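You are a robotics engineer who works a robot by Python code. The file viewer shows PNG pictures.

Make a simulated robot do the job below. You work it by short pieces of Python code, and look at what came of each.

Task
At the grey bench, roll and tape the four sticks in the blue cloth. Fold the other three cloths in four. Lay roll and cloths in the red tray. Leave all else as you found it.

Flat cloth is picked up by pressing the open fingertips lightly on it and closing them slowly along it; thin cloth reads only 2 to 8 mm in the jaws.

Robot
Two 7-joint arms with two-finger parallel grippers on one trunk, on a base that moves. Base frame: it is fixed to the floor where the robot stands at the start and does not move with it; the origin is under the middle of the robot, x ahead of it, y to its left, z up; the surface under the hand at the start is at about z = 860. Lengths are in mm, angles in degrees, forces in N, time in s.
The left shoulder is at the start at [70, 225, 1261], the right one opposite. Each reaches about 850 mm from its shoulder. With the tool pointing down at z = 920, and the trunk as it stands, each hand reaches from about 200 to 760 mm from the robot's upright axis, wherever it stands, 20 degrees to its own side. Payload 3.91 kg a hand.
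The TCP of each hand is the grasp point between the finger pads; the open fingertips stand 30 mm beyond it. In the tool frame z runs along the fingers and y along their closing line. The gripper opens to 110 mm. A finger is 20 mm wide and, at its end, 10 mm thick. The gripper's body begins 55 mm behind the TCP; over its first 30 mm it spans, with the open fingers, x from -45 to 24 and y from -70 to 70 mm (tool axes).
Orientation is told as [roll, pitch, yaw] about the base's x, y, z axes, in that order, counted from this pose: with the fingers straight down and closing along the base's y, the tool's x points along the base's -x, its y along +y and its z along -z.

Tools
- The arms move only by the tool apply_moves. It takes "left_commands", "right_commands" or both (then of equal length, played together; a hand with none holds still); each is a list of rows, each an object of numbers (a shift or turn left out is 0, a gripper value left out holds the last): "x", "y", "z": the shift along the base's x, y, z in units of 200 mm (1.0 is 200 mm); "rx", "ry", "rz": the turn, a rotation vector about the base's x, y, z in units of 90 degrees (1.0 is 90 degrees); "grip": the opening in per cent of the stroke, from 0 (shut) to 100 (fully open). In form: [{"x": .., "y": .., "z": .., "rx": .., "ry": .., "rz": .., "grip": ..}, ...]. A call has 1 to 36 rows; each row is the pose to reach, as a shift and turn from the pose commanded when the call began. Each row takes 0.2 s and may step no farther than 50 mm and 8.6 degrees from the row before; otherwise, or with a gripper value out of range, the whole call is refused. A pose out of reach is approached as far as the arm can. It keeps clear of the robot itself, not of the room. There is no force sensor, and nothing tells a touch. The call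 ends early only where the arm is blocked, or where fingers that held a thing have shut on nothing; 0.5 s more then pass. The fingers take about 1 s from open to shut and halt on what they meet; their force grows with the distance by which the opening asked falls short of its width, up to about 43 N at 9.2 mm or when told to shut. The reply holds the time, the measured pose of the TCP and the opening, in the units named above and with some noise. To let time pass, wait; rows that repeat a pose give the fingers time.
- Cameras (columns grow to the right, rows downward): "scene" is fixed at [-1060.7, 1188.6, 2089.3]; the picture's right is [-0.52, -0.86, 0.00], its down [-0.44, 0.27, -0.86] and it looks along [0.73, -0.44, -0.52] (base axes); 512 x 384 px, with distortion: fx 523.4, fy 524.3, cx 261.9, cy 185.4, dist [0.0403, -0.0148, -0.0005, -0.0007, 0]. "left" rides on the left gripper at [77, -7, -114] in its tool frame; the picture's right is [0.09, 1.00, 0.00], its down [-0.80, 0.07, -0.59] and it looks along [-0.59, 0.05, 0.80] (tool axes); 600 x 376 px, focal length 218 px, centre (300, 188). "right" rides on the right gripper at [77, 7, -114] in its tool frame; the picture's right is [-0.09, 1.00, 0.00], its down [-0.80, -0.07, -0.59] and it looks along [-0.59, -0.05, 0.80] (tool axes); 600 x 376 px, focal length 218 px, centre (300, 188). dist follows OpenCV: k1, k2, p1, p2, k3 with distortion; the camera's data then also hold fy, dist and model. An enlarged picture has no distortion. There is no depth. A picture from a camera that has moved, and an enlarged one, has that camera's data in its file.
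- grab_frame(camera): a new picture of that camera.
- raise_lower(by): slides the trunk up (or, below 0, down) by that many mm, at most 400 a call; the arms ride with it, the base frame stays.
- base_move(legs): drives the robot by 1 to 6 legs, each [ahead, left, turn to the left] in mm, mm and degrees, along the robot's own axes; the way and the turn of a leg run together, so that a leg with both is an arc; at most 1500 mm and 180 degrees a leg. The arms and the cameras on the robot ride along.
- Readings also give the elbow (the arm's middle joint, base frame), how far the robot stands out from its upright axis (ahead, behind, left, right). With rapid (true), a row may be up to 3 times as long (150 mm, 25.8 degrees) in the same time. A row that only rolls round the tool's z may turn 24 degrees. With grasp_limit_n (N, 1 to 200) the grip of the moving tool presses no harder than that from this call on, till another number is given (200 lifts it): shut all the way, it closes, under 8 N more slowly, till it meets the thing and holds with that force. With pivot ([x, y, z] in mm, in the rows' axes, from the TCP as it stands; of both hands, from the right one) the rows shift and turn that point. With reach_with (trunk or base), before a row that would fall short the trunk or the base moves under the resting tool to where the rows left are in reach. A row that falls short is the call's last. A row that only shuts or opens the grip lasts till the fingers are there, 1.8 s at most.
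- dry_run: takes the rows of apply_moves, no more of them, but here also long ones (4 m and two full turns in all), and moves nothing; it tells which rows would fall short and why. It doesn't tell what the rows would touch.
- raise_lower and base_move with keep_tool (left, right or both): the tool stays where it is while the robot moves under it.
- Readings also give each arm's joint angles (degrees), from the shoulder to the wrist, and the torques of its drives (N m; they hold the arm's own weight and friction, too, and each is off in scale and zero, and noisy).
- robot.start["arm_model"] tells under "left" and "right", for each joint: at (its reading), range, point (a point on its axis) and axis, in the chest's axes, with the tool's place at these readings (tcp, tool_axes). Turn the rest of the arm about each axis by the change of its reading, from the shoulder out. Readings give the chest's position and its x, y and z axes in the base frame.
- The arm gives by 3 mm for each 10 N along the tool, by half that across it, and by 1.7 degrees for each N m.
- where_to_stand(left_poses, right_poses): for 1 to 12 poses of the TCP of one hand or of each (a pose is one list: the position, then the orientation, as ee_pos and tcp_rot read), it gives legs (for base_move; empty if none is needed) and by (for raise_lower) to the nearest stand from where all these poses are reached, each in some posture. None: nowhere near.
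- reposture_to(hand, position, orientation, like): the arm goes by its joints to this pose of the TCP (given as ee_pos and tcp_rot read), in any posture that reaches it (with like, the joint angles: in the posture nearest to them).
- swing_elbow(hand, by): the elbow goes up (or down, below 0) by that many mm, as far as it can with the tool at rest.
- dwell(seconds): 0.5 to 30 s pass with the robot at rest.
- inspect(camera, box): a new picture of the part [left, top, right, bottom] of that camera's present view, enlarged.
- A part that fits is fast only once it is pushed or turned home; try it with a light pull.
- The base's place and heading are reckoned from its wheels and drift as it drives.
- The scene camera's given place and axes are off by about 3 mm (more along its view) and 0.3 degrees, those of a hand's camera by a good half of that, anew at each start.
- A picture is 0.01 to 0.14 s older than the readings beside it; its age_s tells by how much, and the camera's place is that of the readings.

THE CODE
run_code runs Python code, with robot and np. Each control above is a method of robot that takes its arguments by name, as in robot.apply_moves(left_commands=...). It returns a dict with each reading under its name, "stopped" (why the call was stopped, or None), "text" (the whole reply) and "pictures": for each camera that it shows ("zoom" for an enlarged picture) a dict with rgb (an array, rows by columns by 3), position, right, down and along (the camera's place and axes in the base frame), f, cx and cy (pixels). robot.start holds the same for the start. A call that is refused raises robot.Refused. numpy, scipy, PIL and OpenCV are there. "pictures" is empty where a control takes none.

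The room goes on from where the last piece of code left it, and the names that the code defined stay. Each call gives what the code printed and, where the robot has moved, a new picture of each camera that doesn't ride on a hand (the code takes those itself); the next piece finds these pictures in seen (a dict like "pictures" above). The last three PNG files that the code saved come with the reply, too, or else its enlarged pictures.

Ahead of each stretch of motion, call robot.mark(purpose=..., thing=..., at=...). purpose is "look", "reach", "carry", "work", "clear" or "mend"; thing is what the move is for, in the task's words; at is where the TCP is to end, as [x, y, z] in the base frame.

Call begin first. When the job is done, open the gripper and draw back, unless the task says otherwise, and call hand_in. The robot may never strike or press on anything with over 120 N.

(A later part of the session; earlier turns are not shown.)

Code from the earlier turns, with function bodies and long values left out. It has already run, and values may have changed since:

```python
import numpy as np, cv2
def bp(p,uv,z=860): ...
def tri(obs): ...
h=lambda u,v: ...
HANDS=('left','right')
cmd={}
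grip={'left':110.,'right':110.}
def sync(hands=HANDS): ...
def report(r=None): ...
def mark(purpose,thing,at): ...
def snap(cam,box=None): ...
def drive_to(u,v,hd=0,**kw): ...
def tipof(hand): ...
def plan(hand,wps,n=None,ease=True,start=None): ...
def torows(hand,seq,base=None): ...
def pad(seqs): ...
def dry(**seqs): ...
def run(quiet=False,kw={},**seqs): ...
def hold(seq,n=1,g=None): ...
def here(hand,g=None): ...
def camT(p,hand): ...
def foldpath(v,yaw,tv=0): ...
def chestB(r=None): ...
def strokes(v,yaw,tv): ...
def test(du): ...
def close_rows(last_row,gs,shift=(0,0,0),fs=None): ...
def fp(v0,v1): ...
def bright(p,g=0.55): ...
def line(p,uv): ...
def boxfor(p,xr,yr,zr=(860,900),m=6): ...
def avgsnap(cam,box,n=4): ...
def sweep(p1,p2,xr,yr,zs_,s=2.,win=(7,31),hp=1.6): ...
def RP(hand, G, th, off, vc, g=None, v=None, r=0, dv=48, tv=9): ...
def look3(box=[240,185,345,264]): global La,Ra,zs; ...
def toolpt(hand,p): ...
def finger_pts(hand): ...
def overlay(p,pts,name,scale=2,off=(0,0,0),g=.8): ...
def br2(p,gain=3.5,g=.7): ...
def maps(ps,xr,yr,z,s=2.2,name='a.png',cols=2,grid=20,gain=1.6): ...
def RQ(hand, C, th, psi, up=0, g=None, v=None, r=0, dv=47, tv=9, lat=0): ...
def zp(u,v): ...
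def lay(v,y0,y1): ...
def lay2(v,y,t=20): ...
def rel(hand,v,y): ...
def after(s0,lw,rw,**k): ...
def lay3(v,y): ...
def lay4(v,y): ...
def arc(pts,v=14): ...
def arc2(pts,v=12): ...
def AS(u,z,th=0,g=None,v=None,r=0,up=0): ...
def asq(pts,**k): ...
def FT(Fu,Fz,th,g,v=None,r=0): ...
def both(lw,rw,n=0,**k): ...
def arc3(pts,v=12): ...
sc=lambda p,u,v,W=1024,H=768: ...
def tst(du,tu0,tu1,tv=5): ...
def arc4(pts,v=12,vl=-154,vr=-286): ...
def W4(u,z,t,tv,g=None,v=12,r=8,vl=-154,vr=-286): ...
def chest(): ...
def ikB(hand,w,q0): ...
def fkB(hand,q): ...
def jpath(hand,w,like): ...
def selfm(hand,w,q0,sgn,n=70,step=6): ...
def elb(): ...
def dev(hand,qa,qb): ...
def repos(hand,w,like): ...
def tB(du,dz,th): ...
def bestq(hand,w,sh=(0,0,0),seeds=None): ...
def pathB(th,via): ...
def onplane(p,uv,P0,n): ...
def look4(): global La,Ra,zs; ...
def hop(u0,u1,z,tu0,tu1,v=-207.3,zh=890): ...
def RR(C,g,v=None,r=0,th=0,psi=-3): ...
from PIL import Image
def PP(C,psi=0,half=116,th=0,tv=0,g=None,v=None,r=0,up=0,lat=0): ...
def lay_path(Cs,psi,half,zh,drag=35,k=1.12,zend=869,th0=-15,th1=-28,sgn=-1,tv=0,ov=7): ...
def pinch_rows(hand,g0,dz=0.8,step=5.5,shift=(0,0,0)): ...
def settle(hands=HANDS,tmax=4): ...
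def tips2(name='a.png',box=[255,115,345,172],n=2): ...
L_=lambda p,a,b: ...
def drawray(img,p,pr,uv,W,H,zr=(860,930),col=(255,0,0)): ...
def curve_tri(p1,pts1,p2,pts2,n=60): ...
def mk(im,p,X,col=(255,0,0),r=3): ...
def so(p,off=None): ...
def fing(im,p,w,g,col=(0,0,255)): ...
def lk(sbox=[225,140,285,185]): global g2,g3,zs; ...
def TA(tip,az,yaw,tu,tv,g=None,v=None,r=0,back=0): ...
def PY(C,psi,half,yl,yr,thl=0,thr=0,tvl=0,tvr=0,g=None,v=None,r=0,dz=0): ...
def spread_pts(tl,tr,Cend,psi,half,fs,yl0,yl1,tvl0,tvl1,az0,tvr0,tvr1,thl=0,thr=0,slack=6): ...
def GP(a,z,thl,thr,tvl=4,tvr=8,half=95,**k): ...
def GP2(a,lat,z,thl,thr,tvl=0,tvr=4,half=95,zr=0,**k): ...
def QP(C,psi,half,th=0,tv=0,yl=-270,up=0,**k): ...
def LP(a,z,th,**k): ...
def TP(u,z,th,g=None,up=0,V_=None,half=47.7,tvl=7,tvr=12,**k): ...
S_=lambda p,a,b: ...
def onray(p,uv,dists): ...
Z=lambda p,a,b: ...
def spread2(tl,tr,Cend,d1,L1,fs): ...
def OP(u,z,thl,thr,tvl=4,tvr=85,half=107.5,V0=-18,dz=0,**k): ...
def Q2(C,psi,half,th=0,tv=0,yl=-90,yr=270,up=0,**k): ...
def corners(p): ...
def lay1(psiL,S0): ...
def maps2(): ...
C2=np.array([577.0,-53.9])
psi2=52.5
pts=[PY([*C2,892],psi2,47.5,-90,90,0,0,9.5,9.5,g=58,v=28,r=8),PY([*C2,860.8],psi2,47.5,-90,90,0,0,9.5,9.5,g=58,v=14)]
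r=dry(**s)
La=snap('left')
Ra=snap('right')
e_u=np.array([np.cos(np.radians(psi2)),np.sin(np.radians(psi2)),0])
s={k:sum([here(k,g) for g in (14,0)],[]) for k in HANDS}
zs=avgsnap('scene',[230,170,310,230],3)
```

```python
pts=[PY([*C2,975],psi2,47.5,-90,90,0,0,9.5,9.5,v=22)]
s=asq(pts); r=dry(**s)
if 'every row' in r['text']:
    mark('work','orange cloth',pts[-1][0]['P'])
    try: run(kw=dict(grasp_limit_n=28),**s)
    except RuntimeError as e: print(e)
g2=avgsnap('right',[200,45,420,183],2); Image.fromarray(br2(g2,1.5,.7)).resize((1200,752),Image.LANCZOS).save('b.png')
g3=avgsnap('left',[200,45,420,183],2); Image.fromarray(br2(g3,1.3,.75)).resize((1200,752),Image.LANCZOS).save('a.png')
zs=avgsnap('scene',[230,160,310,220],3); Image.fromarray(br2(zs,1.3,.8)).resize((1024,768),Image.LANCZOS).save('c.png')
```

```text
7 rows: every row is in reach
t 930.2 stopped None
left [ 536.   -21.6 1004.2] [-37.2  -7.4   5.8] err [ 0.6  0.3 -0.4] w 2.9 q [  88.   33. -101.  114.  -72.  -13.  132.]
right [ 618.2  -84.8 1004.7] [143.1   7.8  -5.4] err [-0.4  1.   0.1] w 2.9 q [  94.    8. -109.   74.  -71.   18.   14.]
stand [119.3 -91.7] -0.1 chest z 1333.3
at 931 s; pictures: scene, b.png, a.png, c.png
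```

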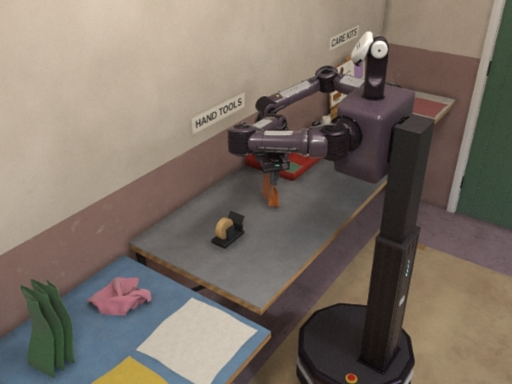

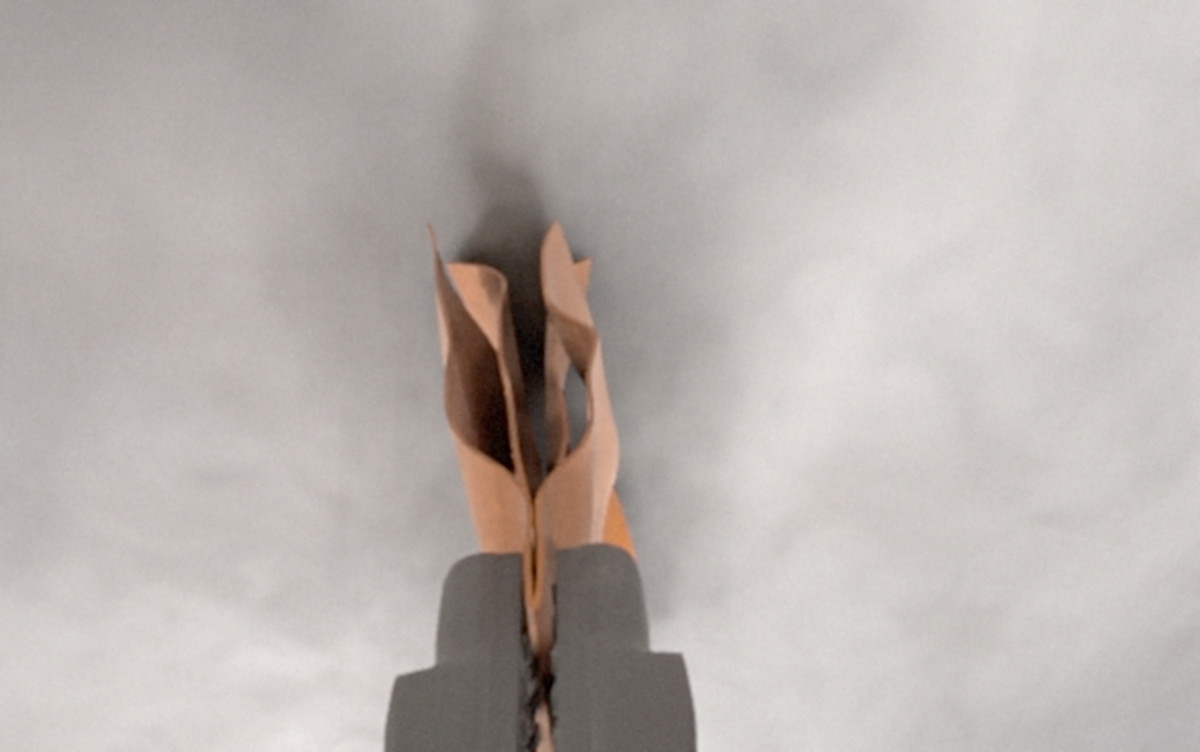

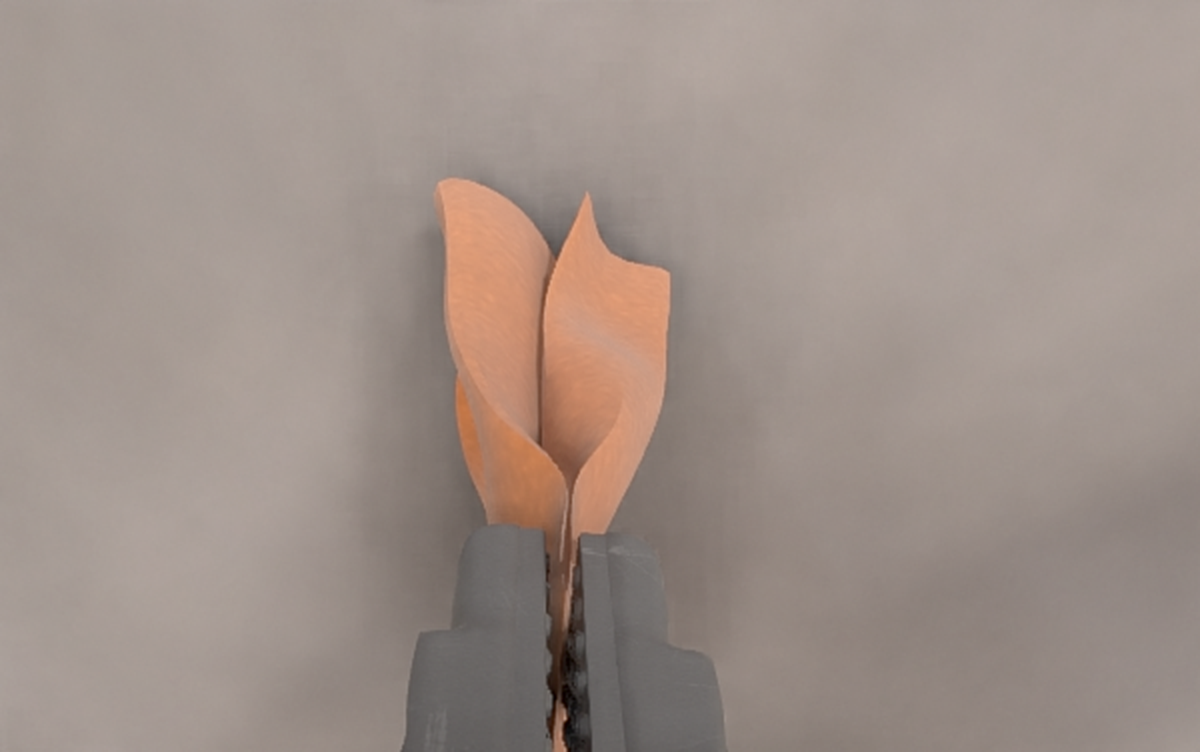

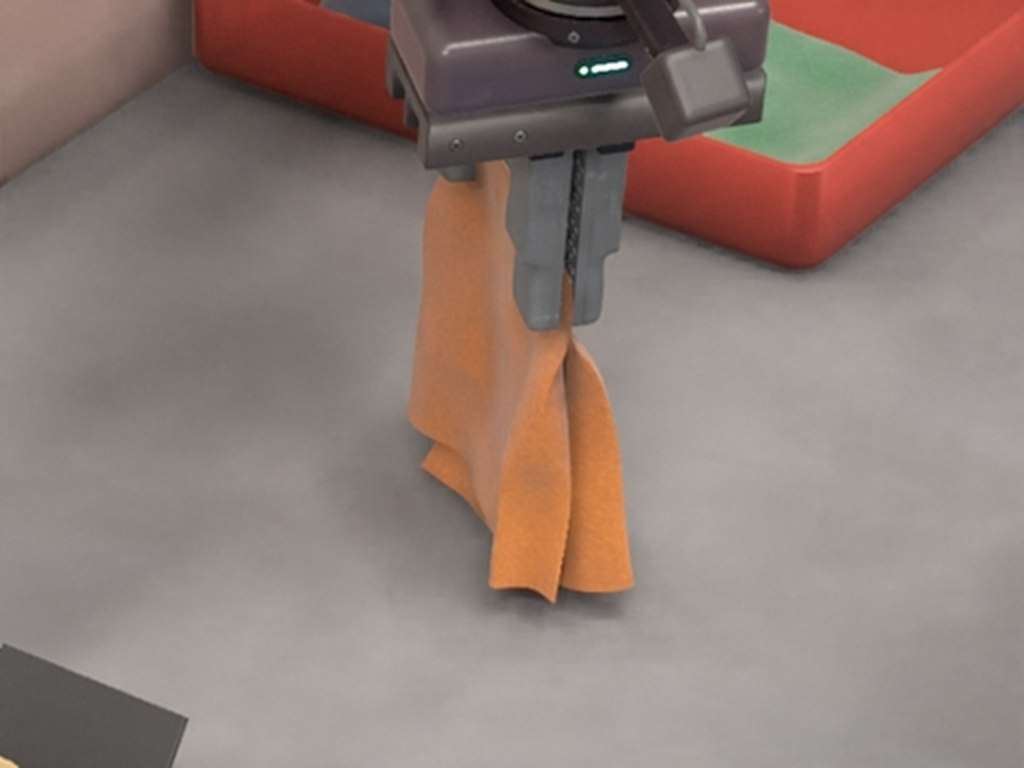

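```python
pts=[PY([590,-64,1015],42,47.5,-90,90,0,0,9.5,9.5,v=30,r=25),PY([640,-92,1048],0,47.5,-90,90,-6,-6,9.5,9.5,v=30)]
s=asq(pts); r=dry(**s)
if 'every row' in r['text']:
    mark('carry','orange cloth',[696,-425,1078])
    try:
        run(kw=dict(grasp_limit_n=28),**s)
        drive_to(175,-420)
    except RuntimeError as e: print(e)
print(tipof('left'),tipof('right'))
look3([240,118,330,186])
```

```text
8 rows: every row is in reach
t 932.7 stopped None
left [ 638.   -40.  1077.2] [-90.1  -6.4   9.4] err [ 1.1 -0.4 -0.2] w 2.9 q [ 103.   26. -106.   95.  -67.    8.   70.]
right [ 636.5 -144.3 1077.4] [90.1 -5.9 -9.6] err [-0.4  0.1 -0. ] w 2.9 q [ 100.   27. -102.   95.  -70.    6.   68.]
stand [119.3 -91.7] -0.1 chest z 1334.0
t 935.5 stopped None
left [ 691.5 -357.4 1077.8] [-89.8  -6.2   9.4] err [0. 0. 0.] w 2.9 q [ 103.   26. -106.   95.  -68.    8.   70.]
right [ 690.1 -461.8 1077.6] [90.2 -5.9 -9.5] err [0. 0. 0.] w 2.9 q [ 100.   27. -102.   95.  -70.    6.   68.]
stand [ 170.2 -406.5] -0.2 chest z 1334.0
[ 694.7 -362.3 1048.4] [ 693.1 -456.9 1048.2]
at 937 s; pictures: scene, a.png, b.png, c.png
```

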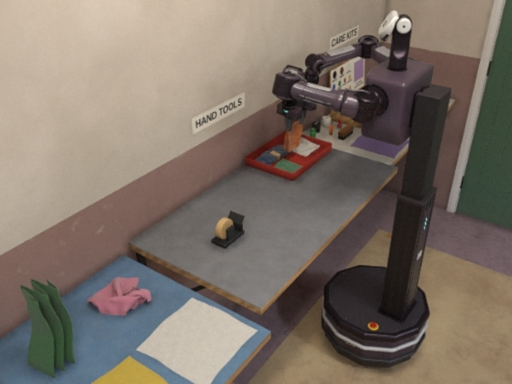

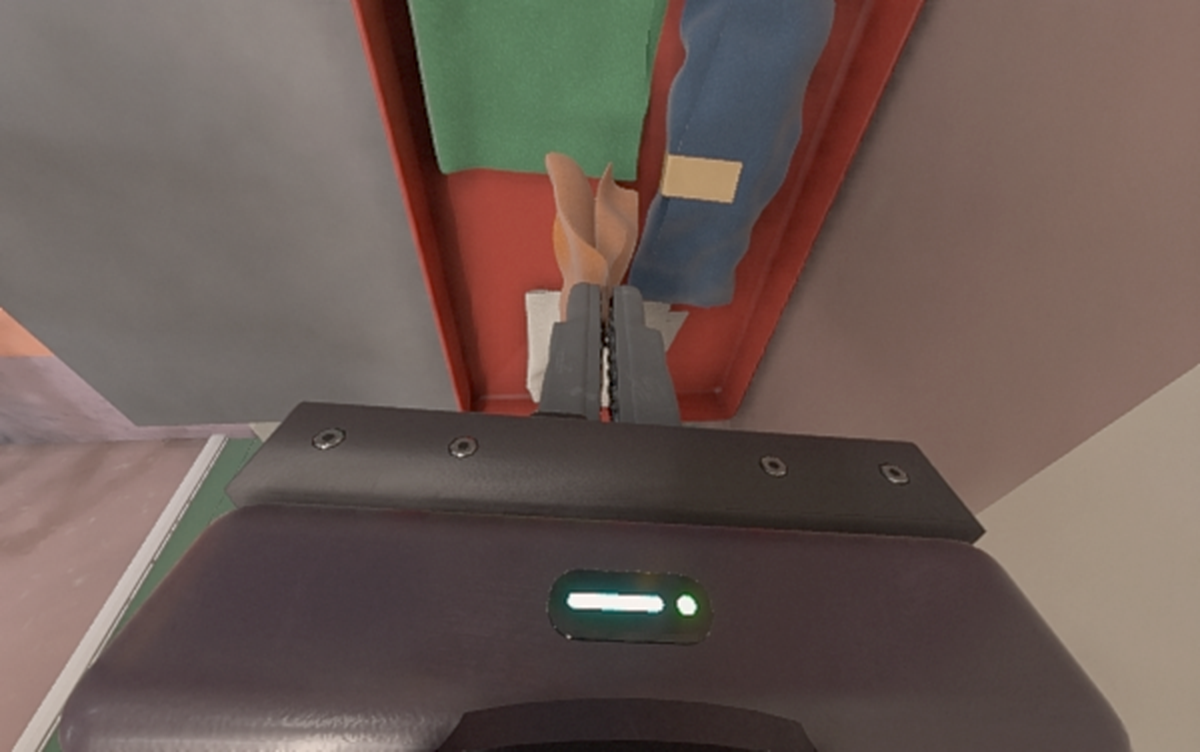

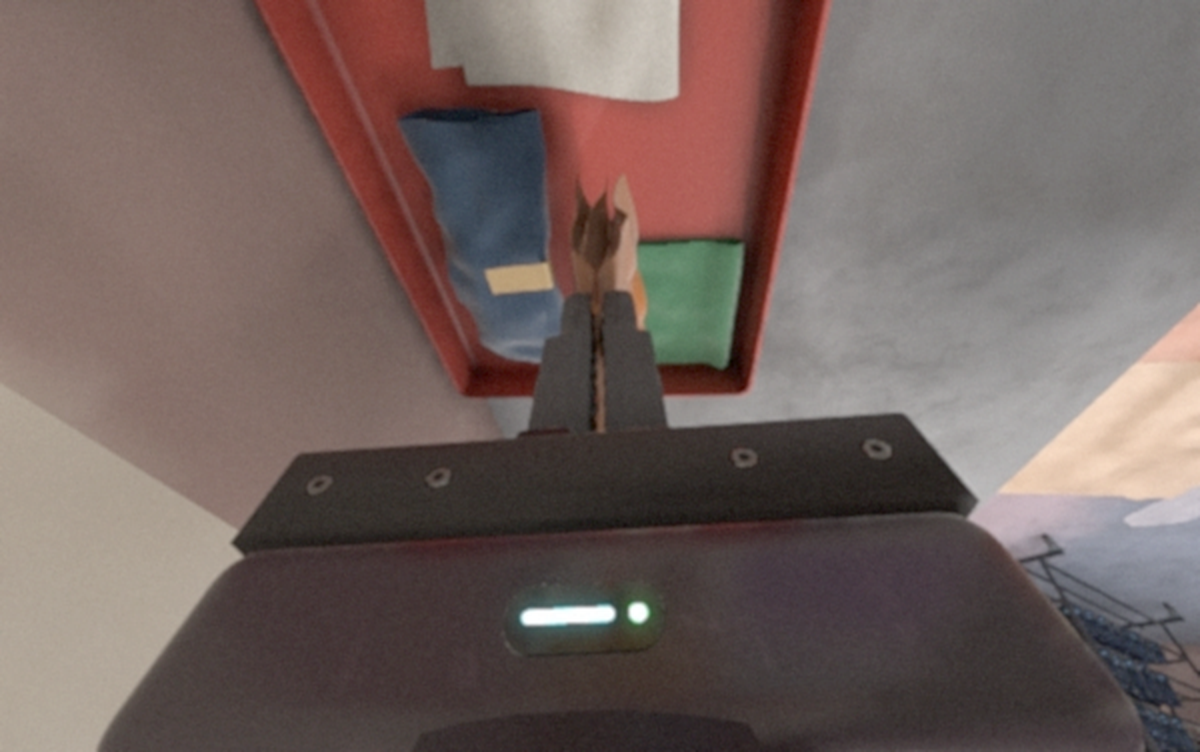

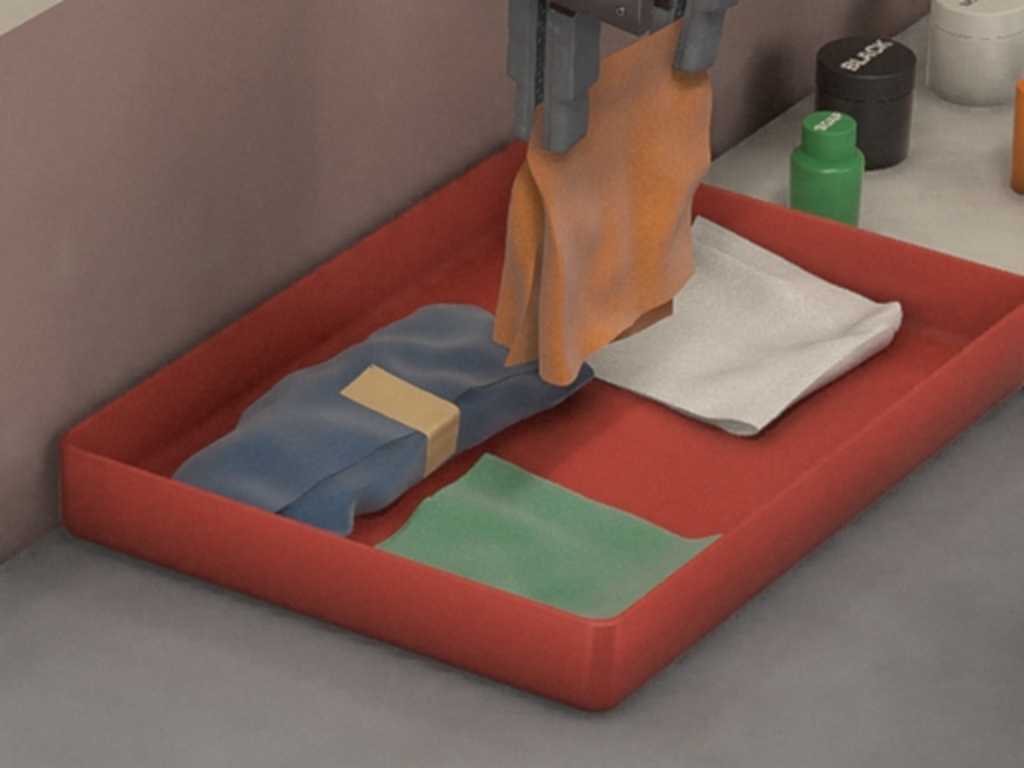

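```python
maps([La,Ra],(560,880),(-660,-230),868,s=1.85,cols=2,gain=1.3,name='a.png')
print('green near-right',tri([(La,h(440,173)),(Ra,h(744,240))]))
print('green far-right',bp(La,h(637,181),868))
print('white near-left',tri([(La,h(526,292)),(Ra,h(679,97))]))
print('white edge',[bp(Ra,h(*x),867).round(1) for x in ((679,97),(620,100),(540,87),(467,85),(432,69))])
print('roll',[bp(Ra,h(*x),880).round(1) for x in ((540,112),(548,200),(553,280),(400,121))])
print('tape',tri([(La,h(742,162)),(Ra,h(491,294))]),tri([(La,h(738,203)),(Ra,h(485,268))]))
print('rim near',[bp(La,h(*x),908).round(1) for x in ((362,30),(410,220),(460,400))],[bp(Ra,h(*x),908).round(1) for x in ((826,20),(790,200),(752,385))])
print('floor near',[bp(La,h(*x),865).round(1) for x in ((450,200),(465,300))],[bp(Ra,h(*x),865).round(1) for x in ((770,100),(750,200))])
g2=avgsnap('right',[200,45,420,183],2); Image.fromarray(br2(g2,1.6,.7)).resize((1200,752),Image.LANCZOS).save('b.png')
```

```text
green near-right (array([ 606.4, -388.2,  871.7]), [array([ 0.5, -0. ]), array([0.5, 0. ])])
green far-right [ 739.3 -388.1  868. ]
white near-left (array([ 658.7, -483. ,  869.8]), [array([0., 0.]), array([ 0., -0.])])
white edge [array([ 658.6, -482.4,  867. ]), array([ 694.5, -483. ,  867. ]), array([ 743.1, -493. ,  867. ]), array([ 788.7, -497. ,  867. ]), array([ 808. , -506.5,  867. ])]
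roll [array([ 742.6, -482.9,  880. ]), array([ 747.1, -428.5,  880. ]), array([ 754.4, -362.8,  880. ]), array([ 833.4, -483.3,  880. ])]
tape (array([ 800.9, -362. ,  896. ]), [array([1.2, 0.3]), array([ 1. , -0.2])]) (array([ 801.7, -386.6,  898.7]), [array([-1.5, -0.3]), array([-1.3,  0.3])])
rim near [array([ 589.2, -309.6,  908. ]), array([ 590.7, -403.7,  908. ]), array([ 597.4, -575.6,  908. ])] [array([ 594.5, -519.4,  908. ]), array([ 591.9, -434.3,  908. ]), array([ 587.7, -269.4,  908. ])]
floor near [array([ 607.9, -409.4,  865. ]), array([ 607. , -495.8,  865. ])] [array([ 604.1, -476.9,  865. ]), array([ 606.1, -415.4,  865. ])]
at 937 s; pictures: a.png, b.png
```

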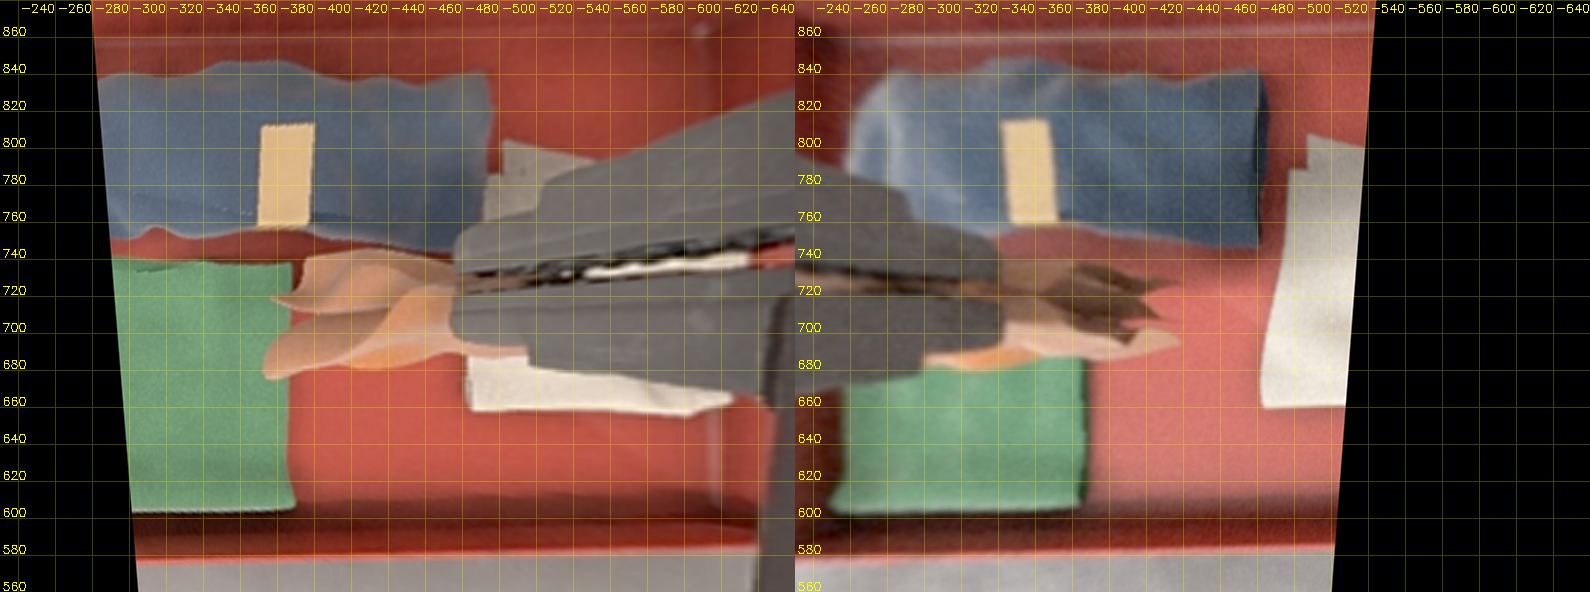

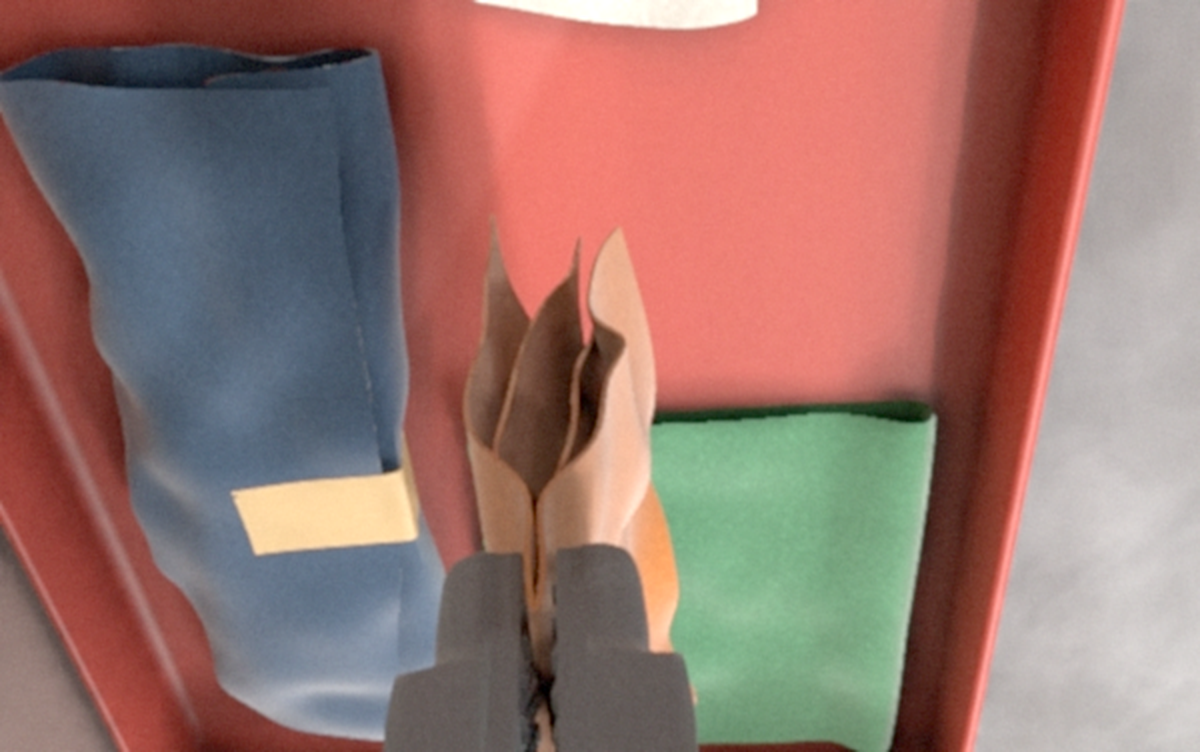

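```python
V=-420
TQ=lambda u,z,th,**k: TP(u,z,th,half=47.5,tvl=9.5,tvr=9.5,**k)
sync()
pts=[TQ(765,1030,-24,v=28,r=12),TQ(791,1003,-26,v=14,r=6),TQ(779,987,-28,v=14,r=6),TQ(752,976,-30,v=16,r=8),TQ(722,967,-32,v=16)]
s=asq(pts); r=dry(**s)
if 'every row' in r['text']:
    mark('carry','orange cloth',TQ(634,878,-15)[0]['P'])
    try: run(kw=dict(grasp_limit_n=28),**s)
    except RuntimeError as e: print(e)
g2=avgsnap('right',[190,45,410,183],2); Image.fromarray(br2(g2,1.6,.7)).resize((1200,752),Image.LANCZOS).save('b.png')
g3=avgsnap('left',[190,45,410,183],2); Image.fromarray(br2(g3,1.4,.75)).resize((1200,752),Image.LANCZOS).save('a.png')
zs=avgsnap('scene',[254,126,322,177],3); Image.fromarray(br2(zs,1.4,.75)).resize((1024,768),Image.LANCZOS).save('c.png')
```

```text
12 rows: every row is in reach
t 940.3 stopped None
left [ 706.4 -368.2  991.8] [-90.  -32.    9.3] err [ 0.  -0.7 -0.3] w 2.9 q [  94.   27. -117.  104.  -46.  -30.   68.]
right [ 707.  -473.2  992.3] [ 90.1 -32.   -9.6] err [ 0.7 -0.8  0.2] w 2.9 q [  90.   33. -112.  106.  -46.  -32.   61.]
stand [ 170.2 -406.8] -0.2 chest z 1332.9
at 940 s; pictures: scene, b.png, a.png, c.png
```

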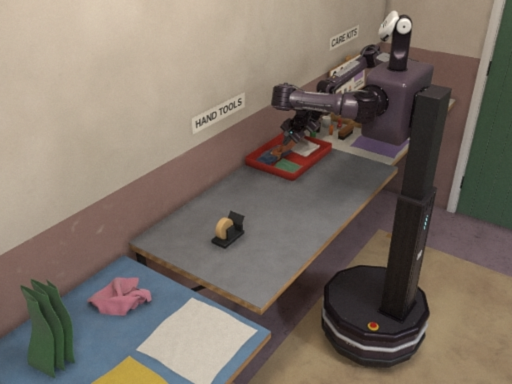

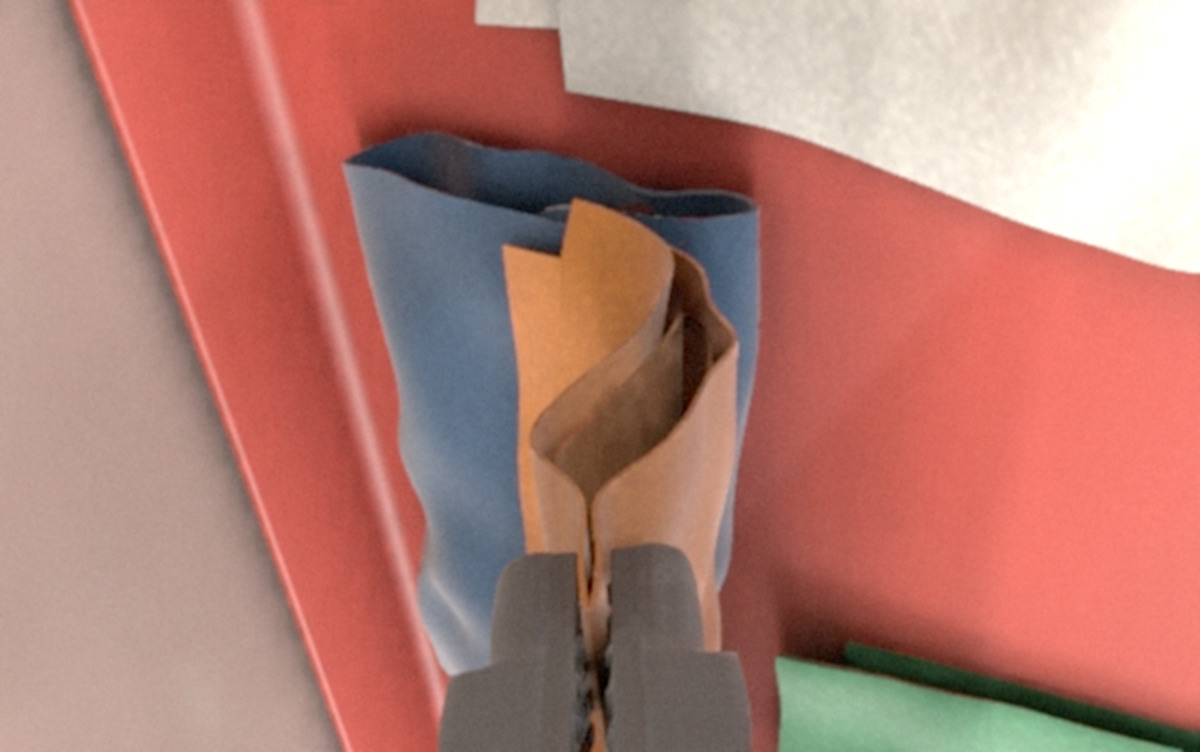

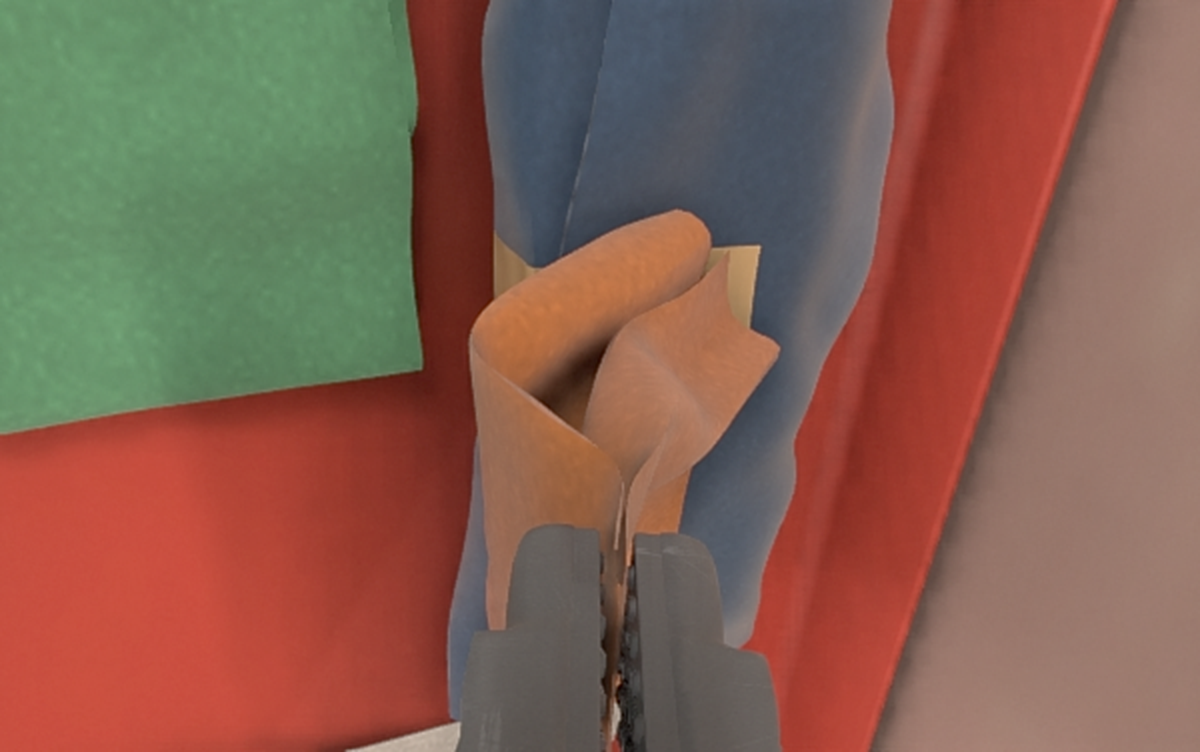

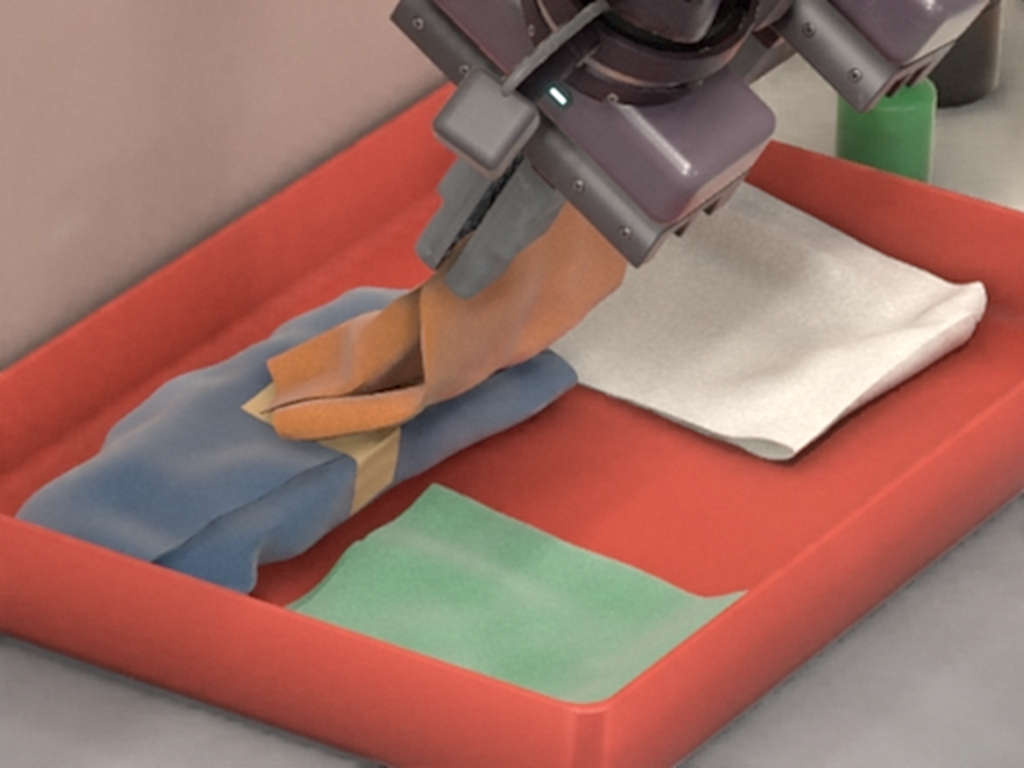

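```python
pts=[TQ(690,945,-30,v=20,r=12),TQ(660,913,-24,v=20,r=12),TQ(633,879,-15,v=16)]
s=asq(pts); r=dry(**s)
if 'every row' in r['text']:
    try: run(kw=dict(grasp_limit_n=28),**s)
    except RuntimeError as e: print(e)
g2=avgsnap('right',[150,65,390,215],2); Image.fromarray(br2(g2,1.6,.7)).resize((1200,752),Image.LANCZOS).save('b.png')
g3=avgsnap('left',[210,65,450,215],2); Image.fromarray(br2(g3,1.4,.75)).resize((1200,752),Image.LANCZOS).save('a.png')
zs=avgsnap('scene',[254,132,322,183],3); Image.fromarray(br2(zs,1.4,.75)).resize((1024,768),Image.LANCZOS).save('c.png')
```

```text
8 rows: every row is in reach
t 942.5 stopped None
left [ 624.8 -368.9  907.5] [-90.1 -15.1   9.4] err [-0.5 -1.3 -0.1] w 2.9 q [  85.   25. -118.  102.  -47.  -22.   70.]
right [ 625.9 -473.   908. ] [ 90.2 -14.9  -9.4] err [ 0.5 -0.6  0.4] w 2.9 q [  83.   30. -115.  103.  -48.  -23.   65.]
stand [ 170.2 -406.8] -0.2 chest z 1334.3
at 943 s; pictures: scene, b.png, a.png, c.png
```

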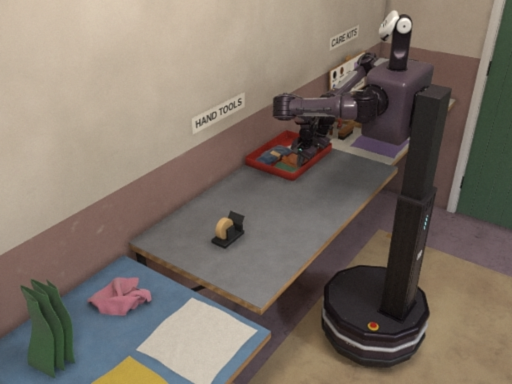

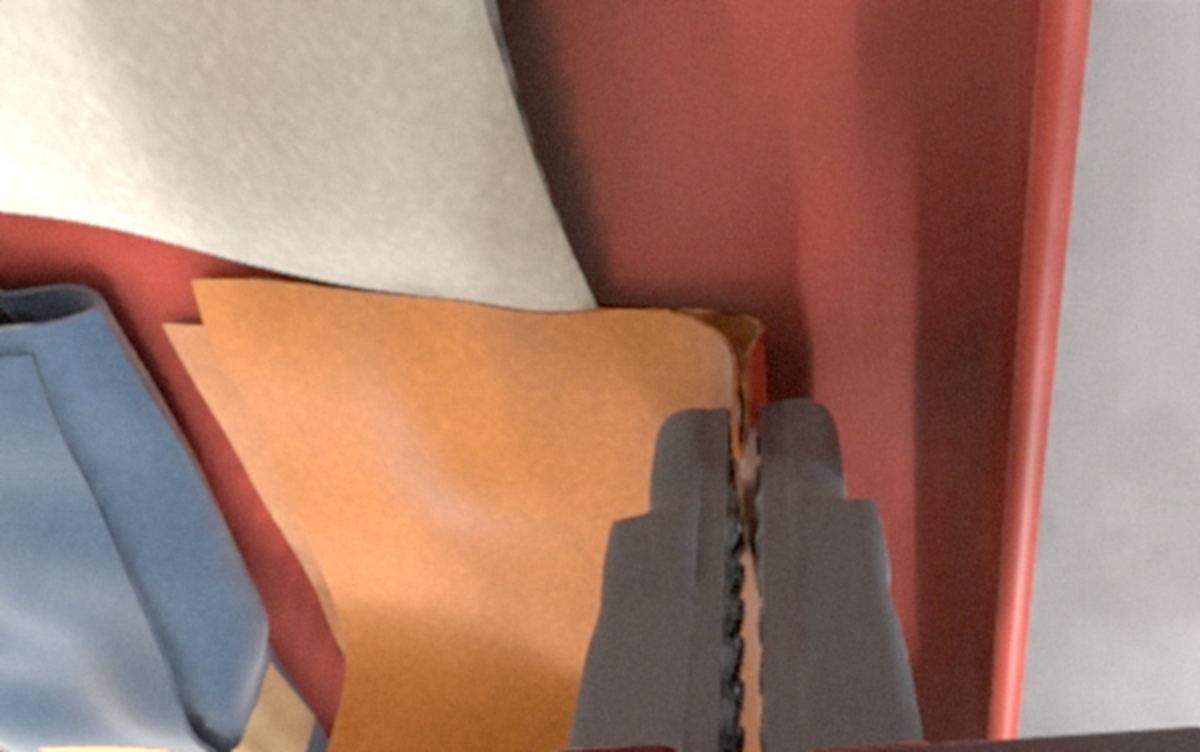

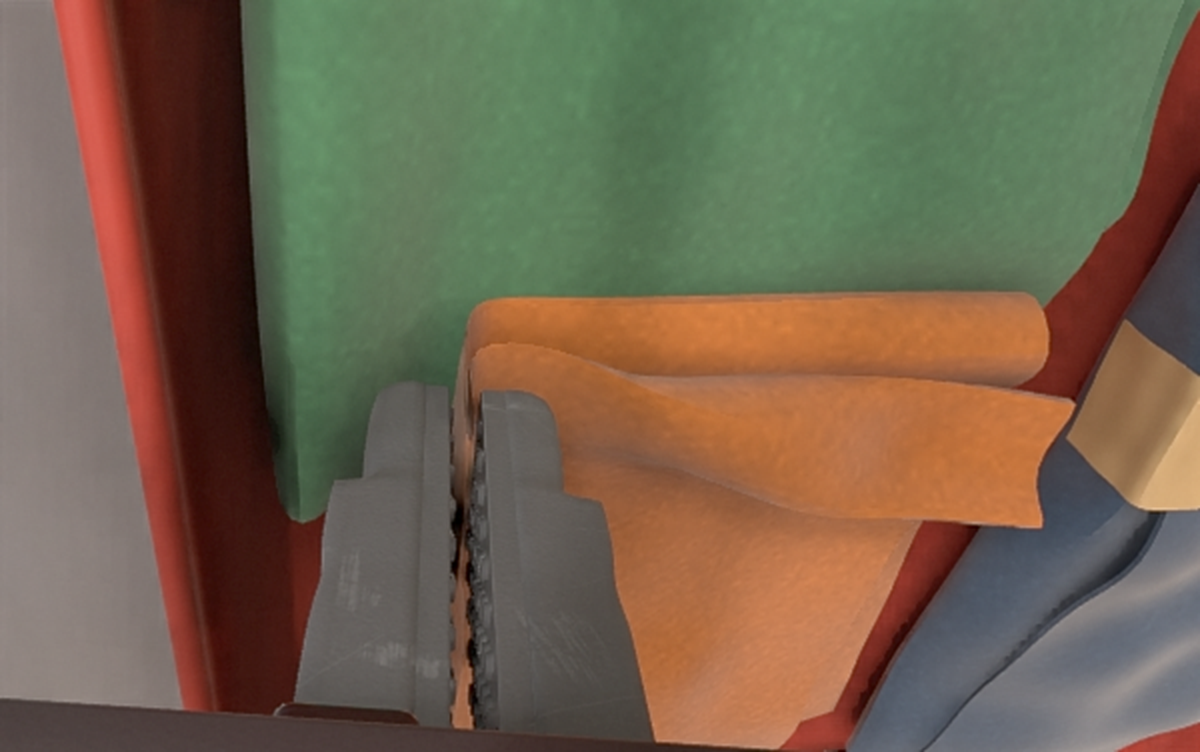

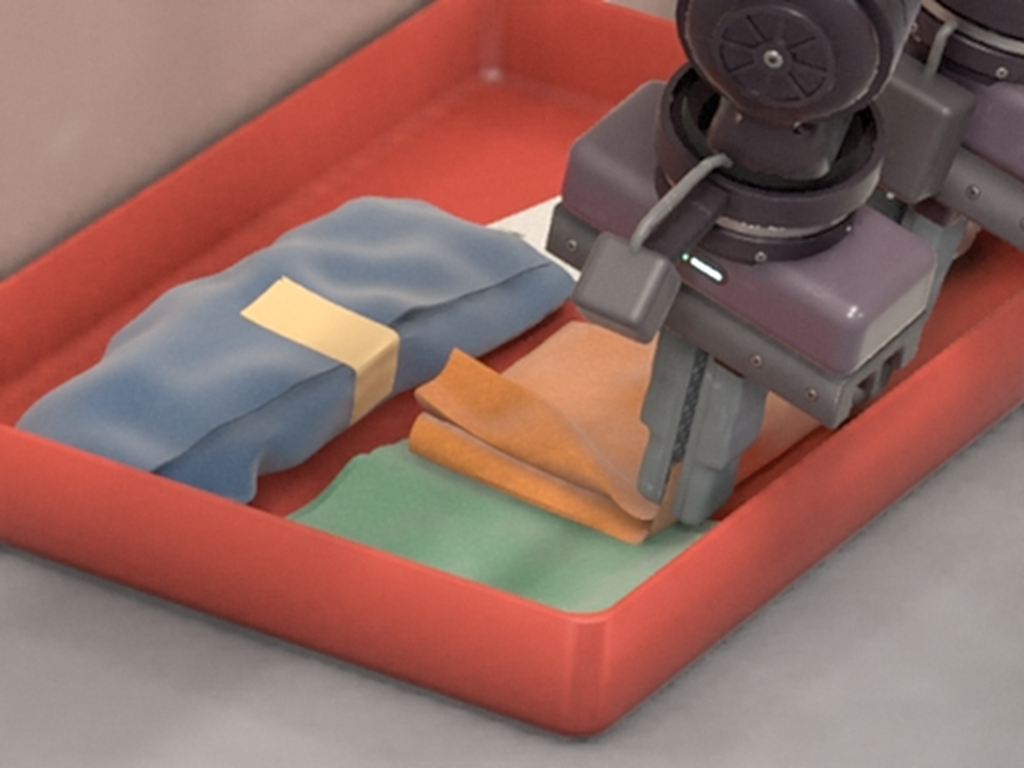

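```python
grip['left']=grip['right']=3.
s0={k:here(k,20) for k in HANDS}
pts=[TQ(629,894,-7,g=20,v=12,r=6),TQ(621,915,-3,g=20,v=14,r=8),TQ(635,968,0,g=20,v=28)]
s=after(s0,[p[0] for p in pts],[p[1] for p in pts]); r=dry(**s)
if 'every row' in r['text']:
    mark('clear','orange cloth',pts[-1][0]['P'])
    try: run(kw=dict(grasp_limit_n=200),**s)
    except RuntimeError as e: print(e)
look3([254,132,322,183])
zs=avgsnap('scene',[254,132,322,183],3); Image.fromarray(br2(zs,1.4,.75)).resize((1024,768),Image.LANCZOS).save('c.png')
```

```text
7 rows: every row is in reach
t 944.8 stopped None
left [ 635.2 -368.6  998.2] [-90.1   0.1   9.4] err [ 0.2 -1.   0.6] w 19.9 q [  94.   25. -110.   98.  -63.    4.   73.]
right [ 635.2 -474.   998. ] [90.2  0.1 -9.8] err [ 0.2 -1.5  0.4] w 19.8 q [  92.   30. -106.  100.  -65.    2.   69.]
stand [ 170.2 -406.8] -0.2 chest z 1335.8
at 945 s; pictures: scene, a.png, b.png, c.png
```

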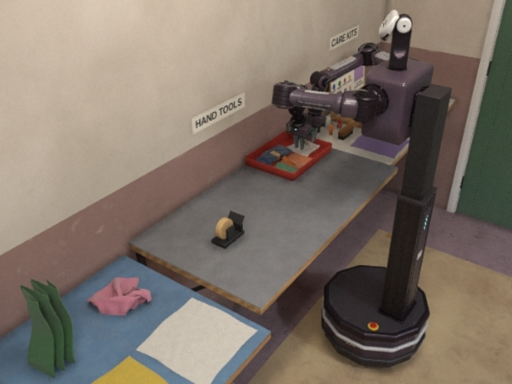

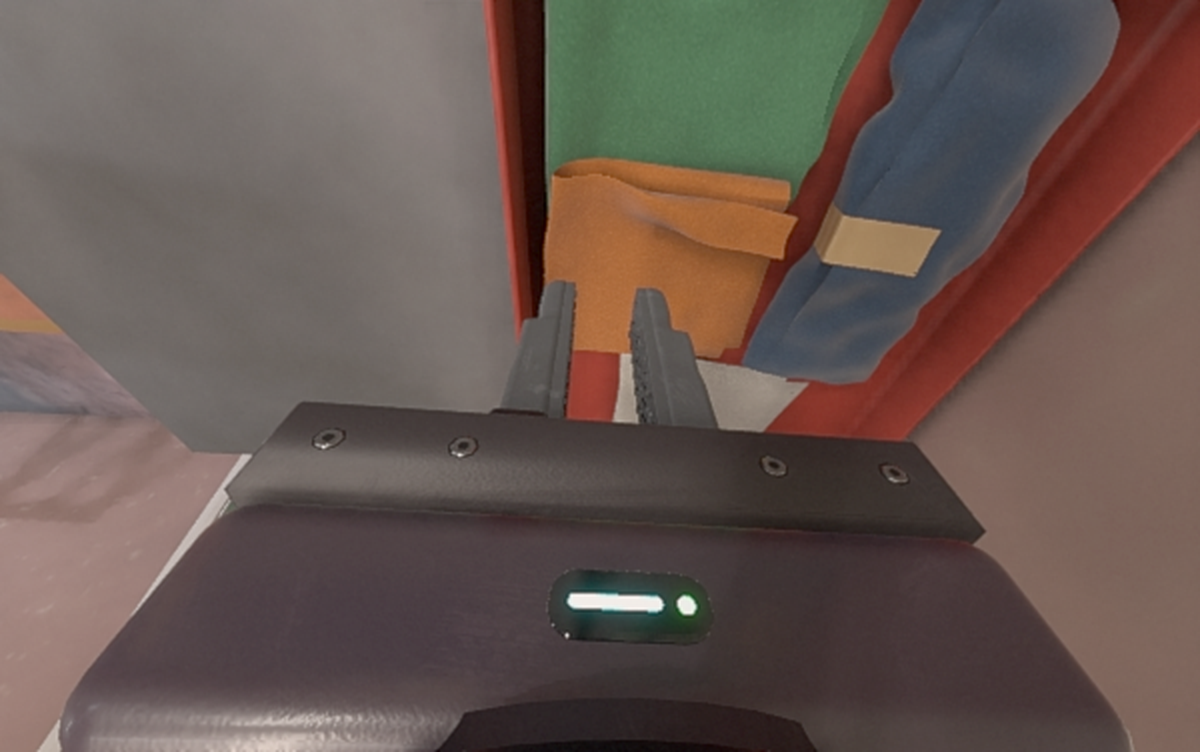

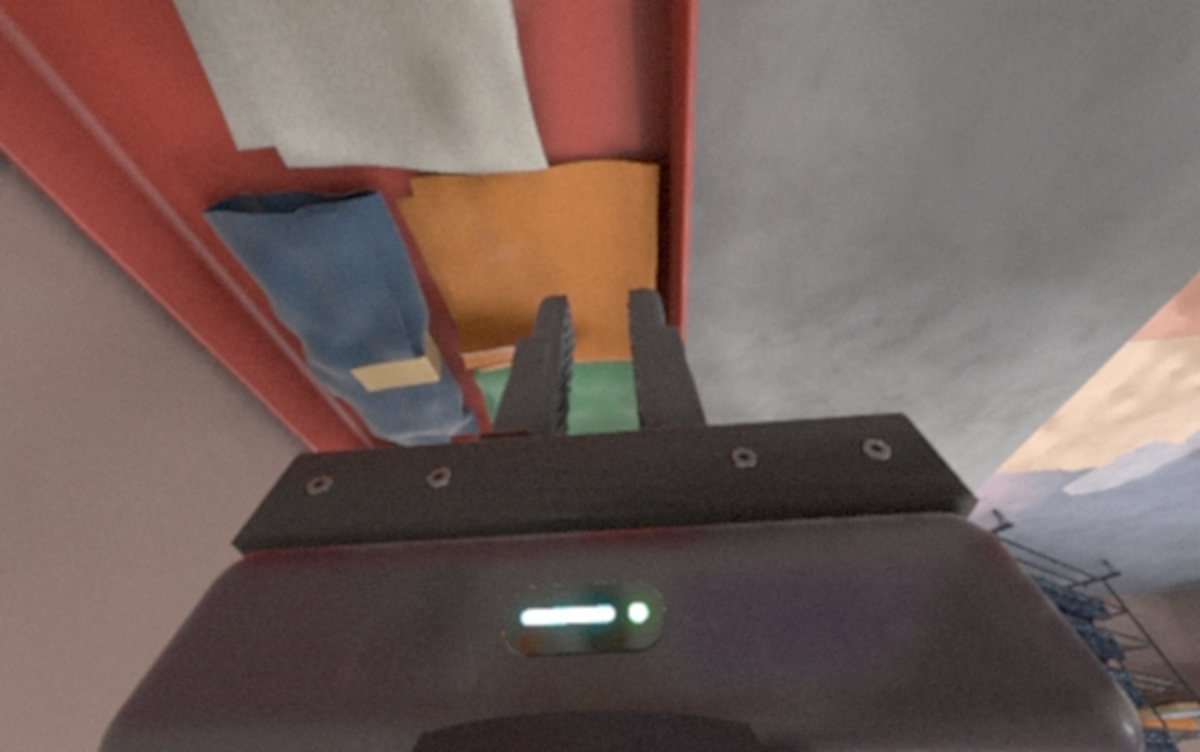

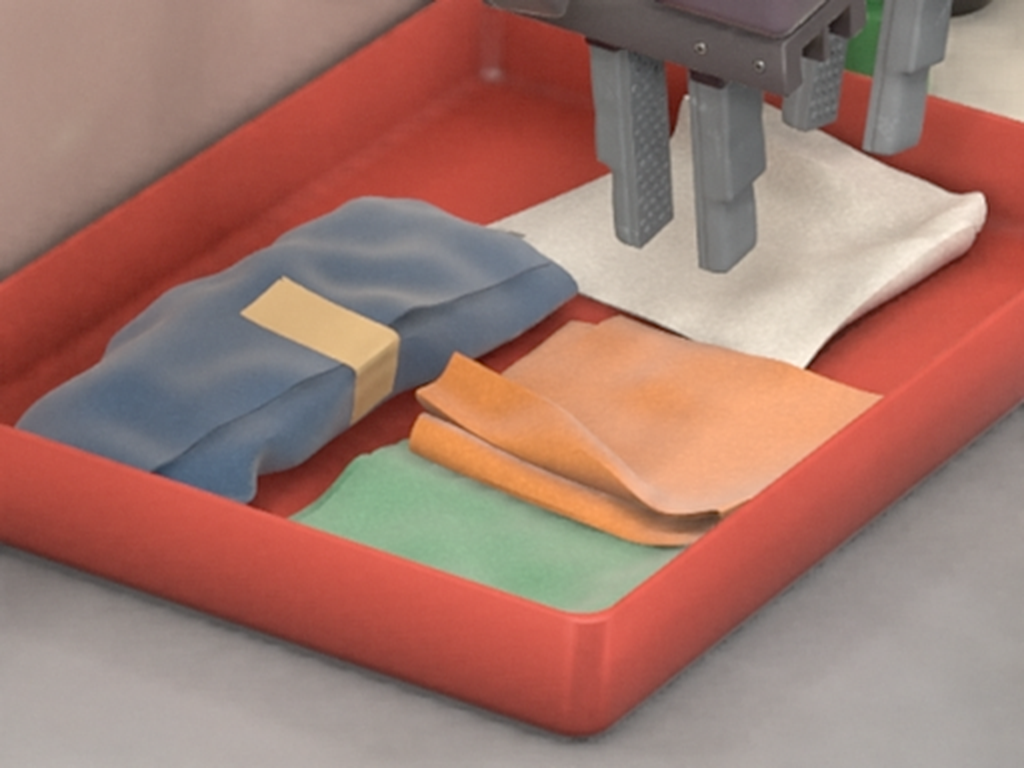

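```python
g3=avgsnap('left',[255,65,415,165],3); Image.fromarray(br2(g3,1.3,.8)).resize((1200,752),Image.LANCZOS).save('a.png')
g2=avgsnap('right',[190,100,350,200],3); Image.fromarray(br2(g2,1.5,.75)).resize((1200,752),Image.LANCZOS).save('b.png')
# scene offset from the tape's far corners
t1=tri([(La,h(940,229)),(Ra,h(366,391))]); t2=tri([(La,h(917,276)),(Ra,h(351,370))]); print(t1,t2)
o1=t1[0]-bp(zs,S_(zs,241,315),t1[0][2]); o2=t2[0]-bp(zs,S_(zs,283,277),t2[0][2]); print(o1,o2); SO=(o1+o2)/2
Ps=so(zs)
for n,a,b in (('apex',(782,258),(457,352)),('low crease',(797,216),(417,393)),('tube',(788,183),(412,440)),('apex2',(700,243),(560,405)),('fold corner',(553,178),(718,514))):
    print(n,tri([(La,h(*a)),(Ps,S_(zs,*b))]))
print('apex LR',tri([(La,h(782,258)),(Ra,h(461,353))]))
zz=avgsnap('scene',[276,150,308,174],4); Image.fromarray(br2(zz,1.4,.75)).resize((1024,768),Image.LANCZOS).save('c.png')
```

```text
(array([ 800.7, -362.8,  896. ]), [array([1.4, 0.5]), array([ 0.9, -0.5])]) (array([ 799.4, -386.1,  900.3]), [array([-0.5, -0.2]), array([-0.4,  0.2])])
[ 5.8 25.5 -0. ] [ 5.4 25.6 -0. ]
apex (array([ 731.1, -386.9,  892.6]), [array([ 0.7, -0.1]), array([0.7, 0.4])])
low crease (array([ 733.3, -367. ,  885.4]), [array([ 0.9, -0.2]), array([1. , 0.6])])
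tube (array([ 727. , -355.1,  875.2]), [array([ 1.2, -0.3]), array([1.3, 0.7])])
apex2 (array([ 688.4, -384.5,  887.4]), [array([ 1.6, -0.8]), array([2.5, 0.1])])
fold corner (array([ 611.4, -357.9,  884.5]), [array([ 2.5, -2.2]), array([ 4.4, -1.4])])
apex LR (array([ 729.7, -386.9,  892.7]), [array([-0.5, -0.2]), array([-0.4,  0.2])])
at 945 s; pictures: a.png, b.png, c.png
```

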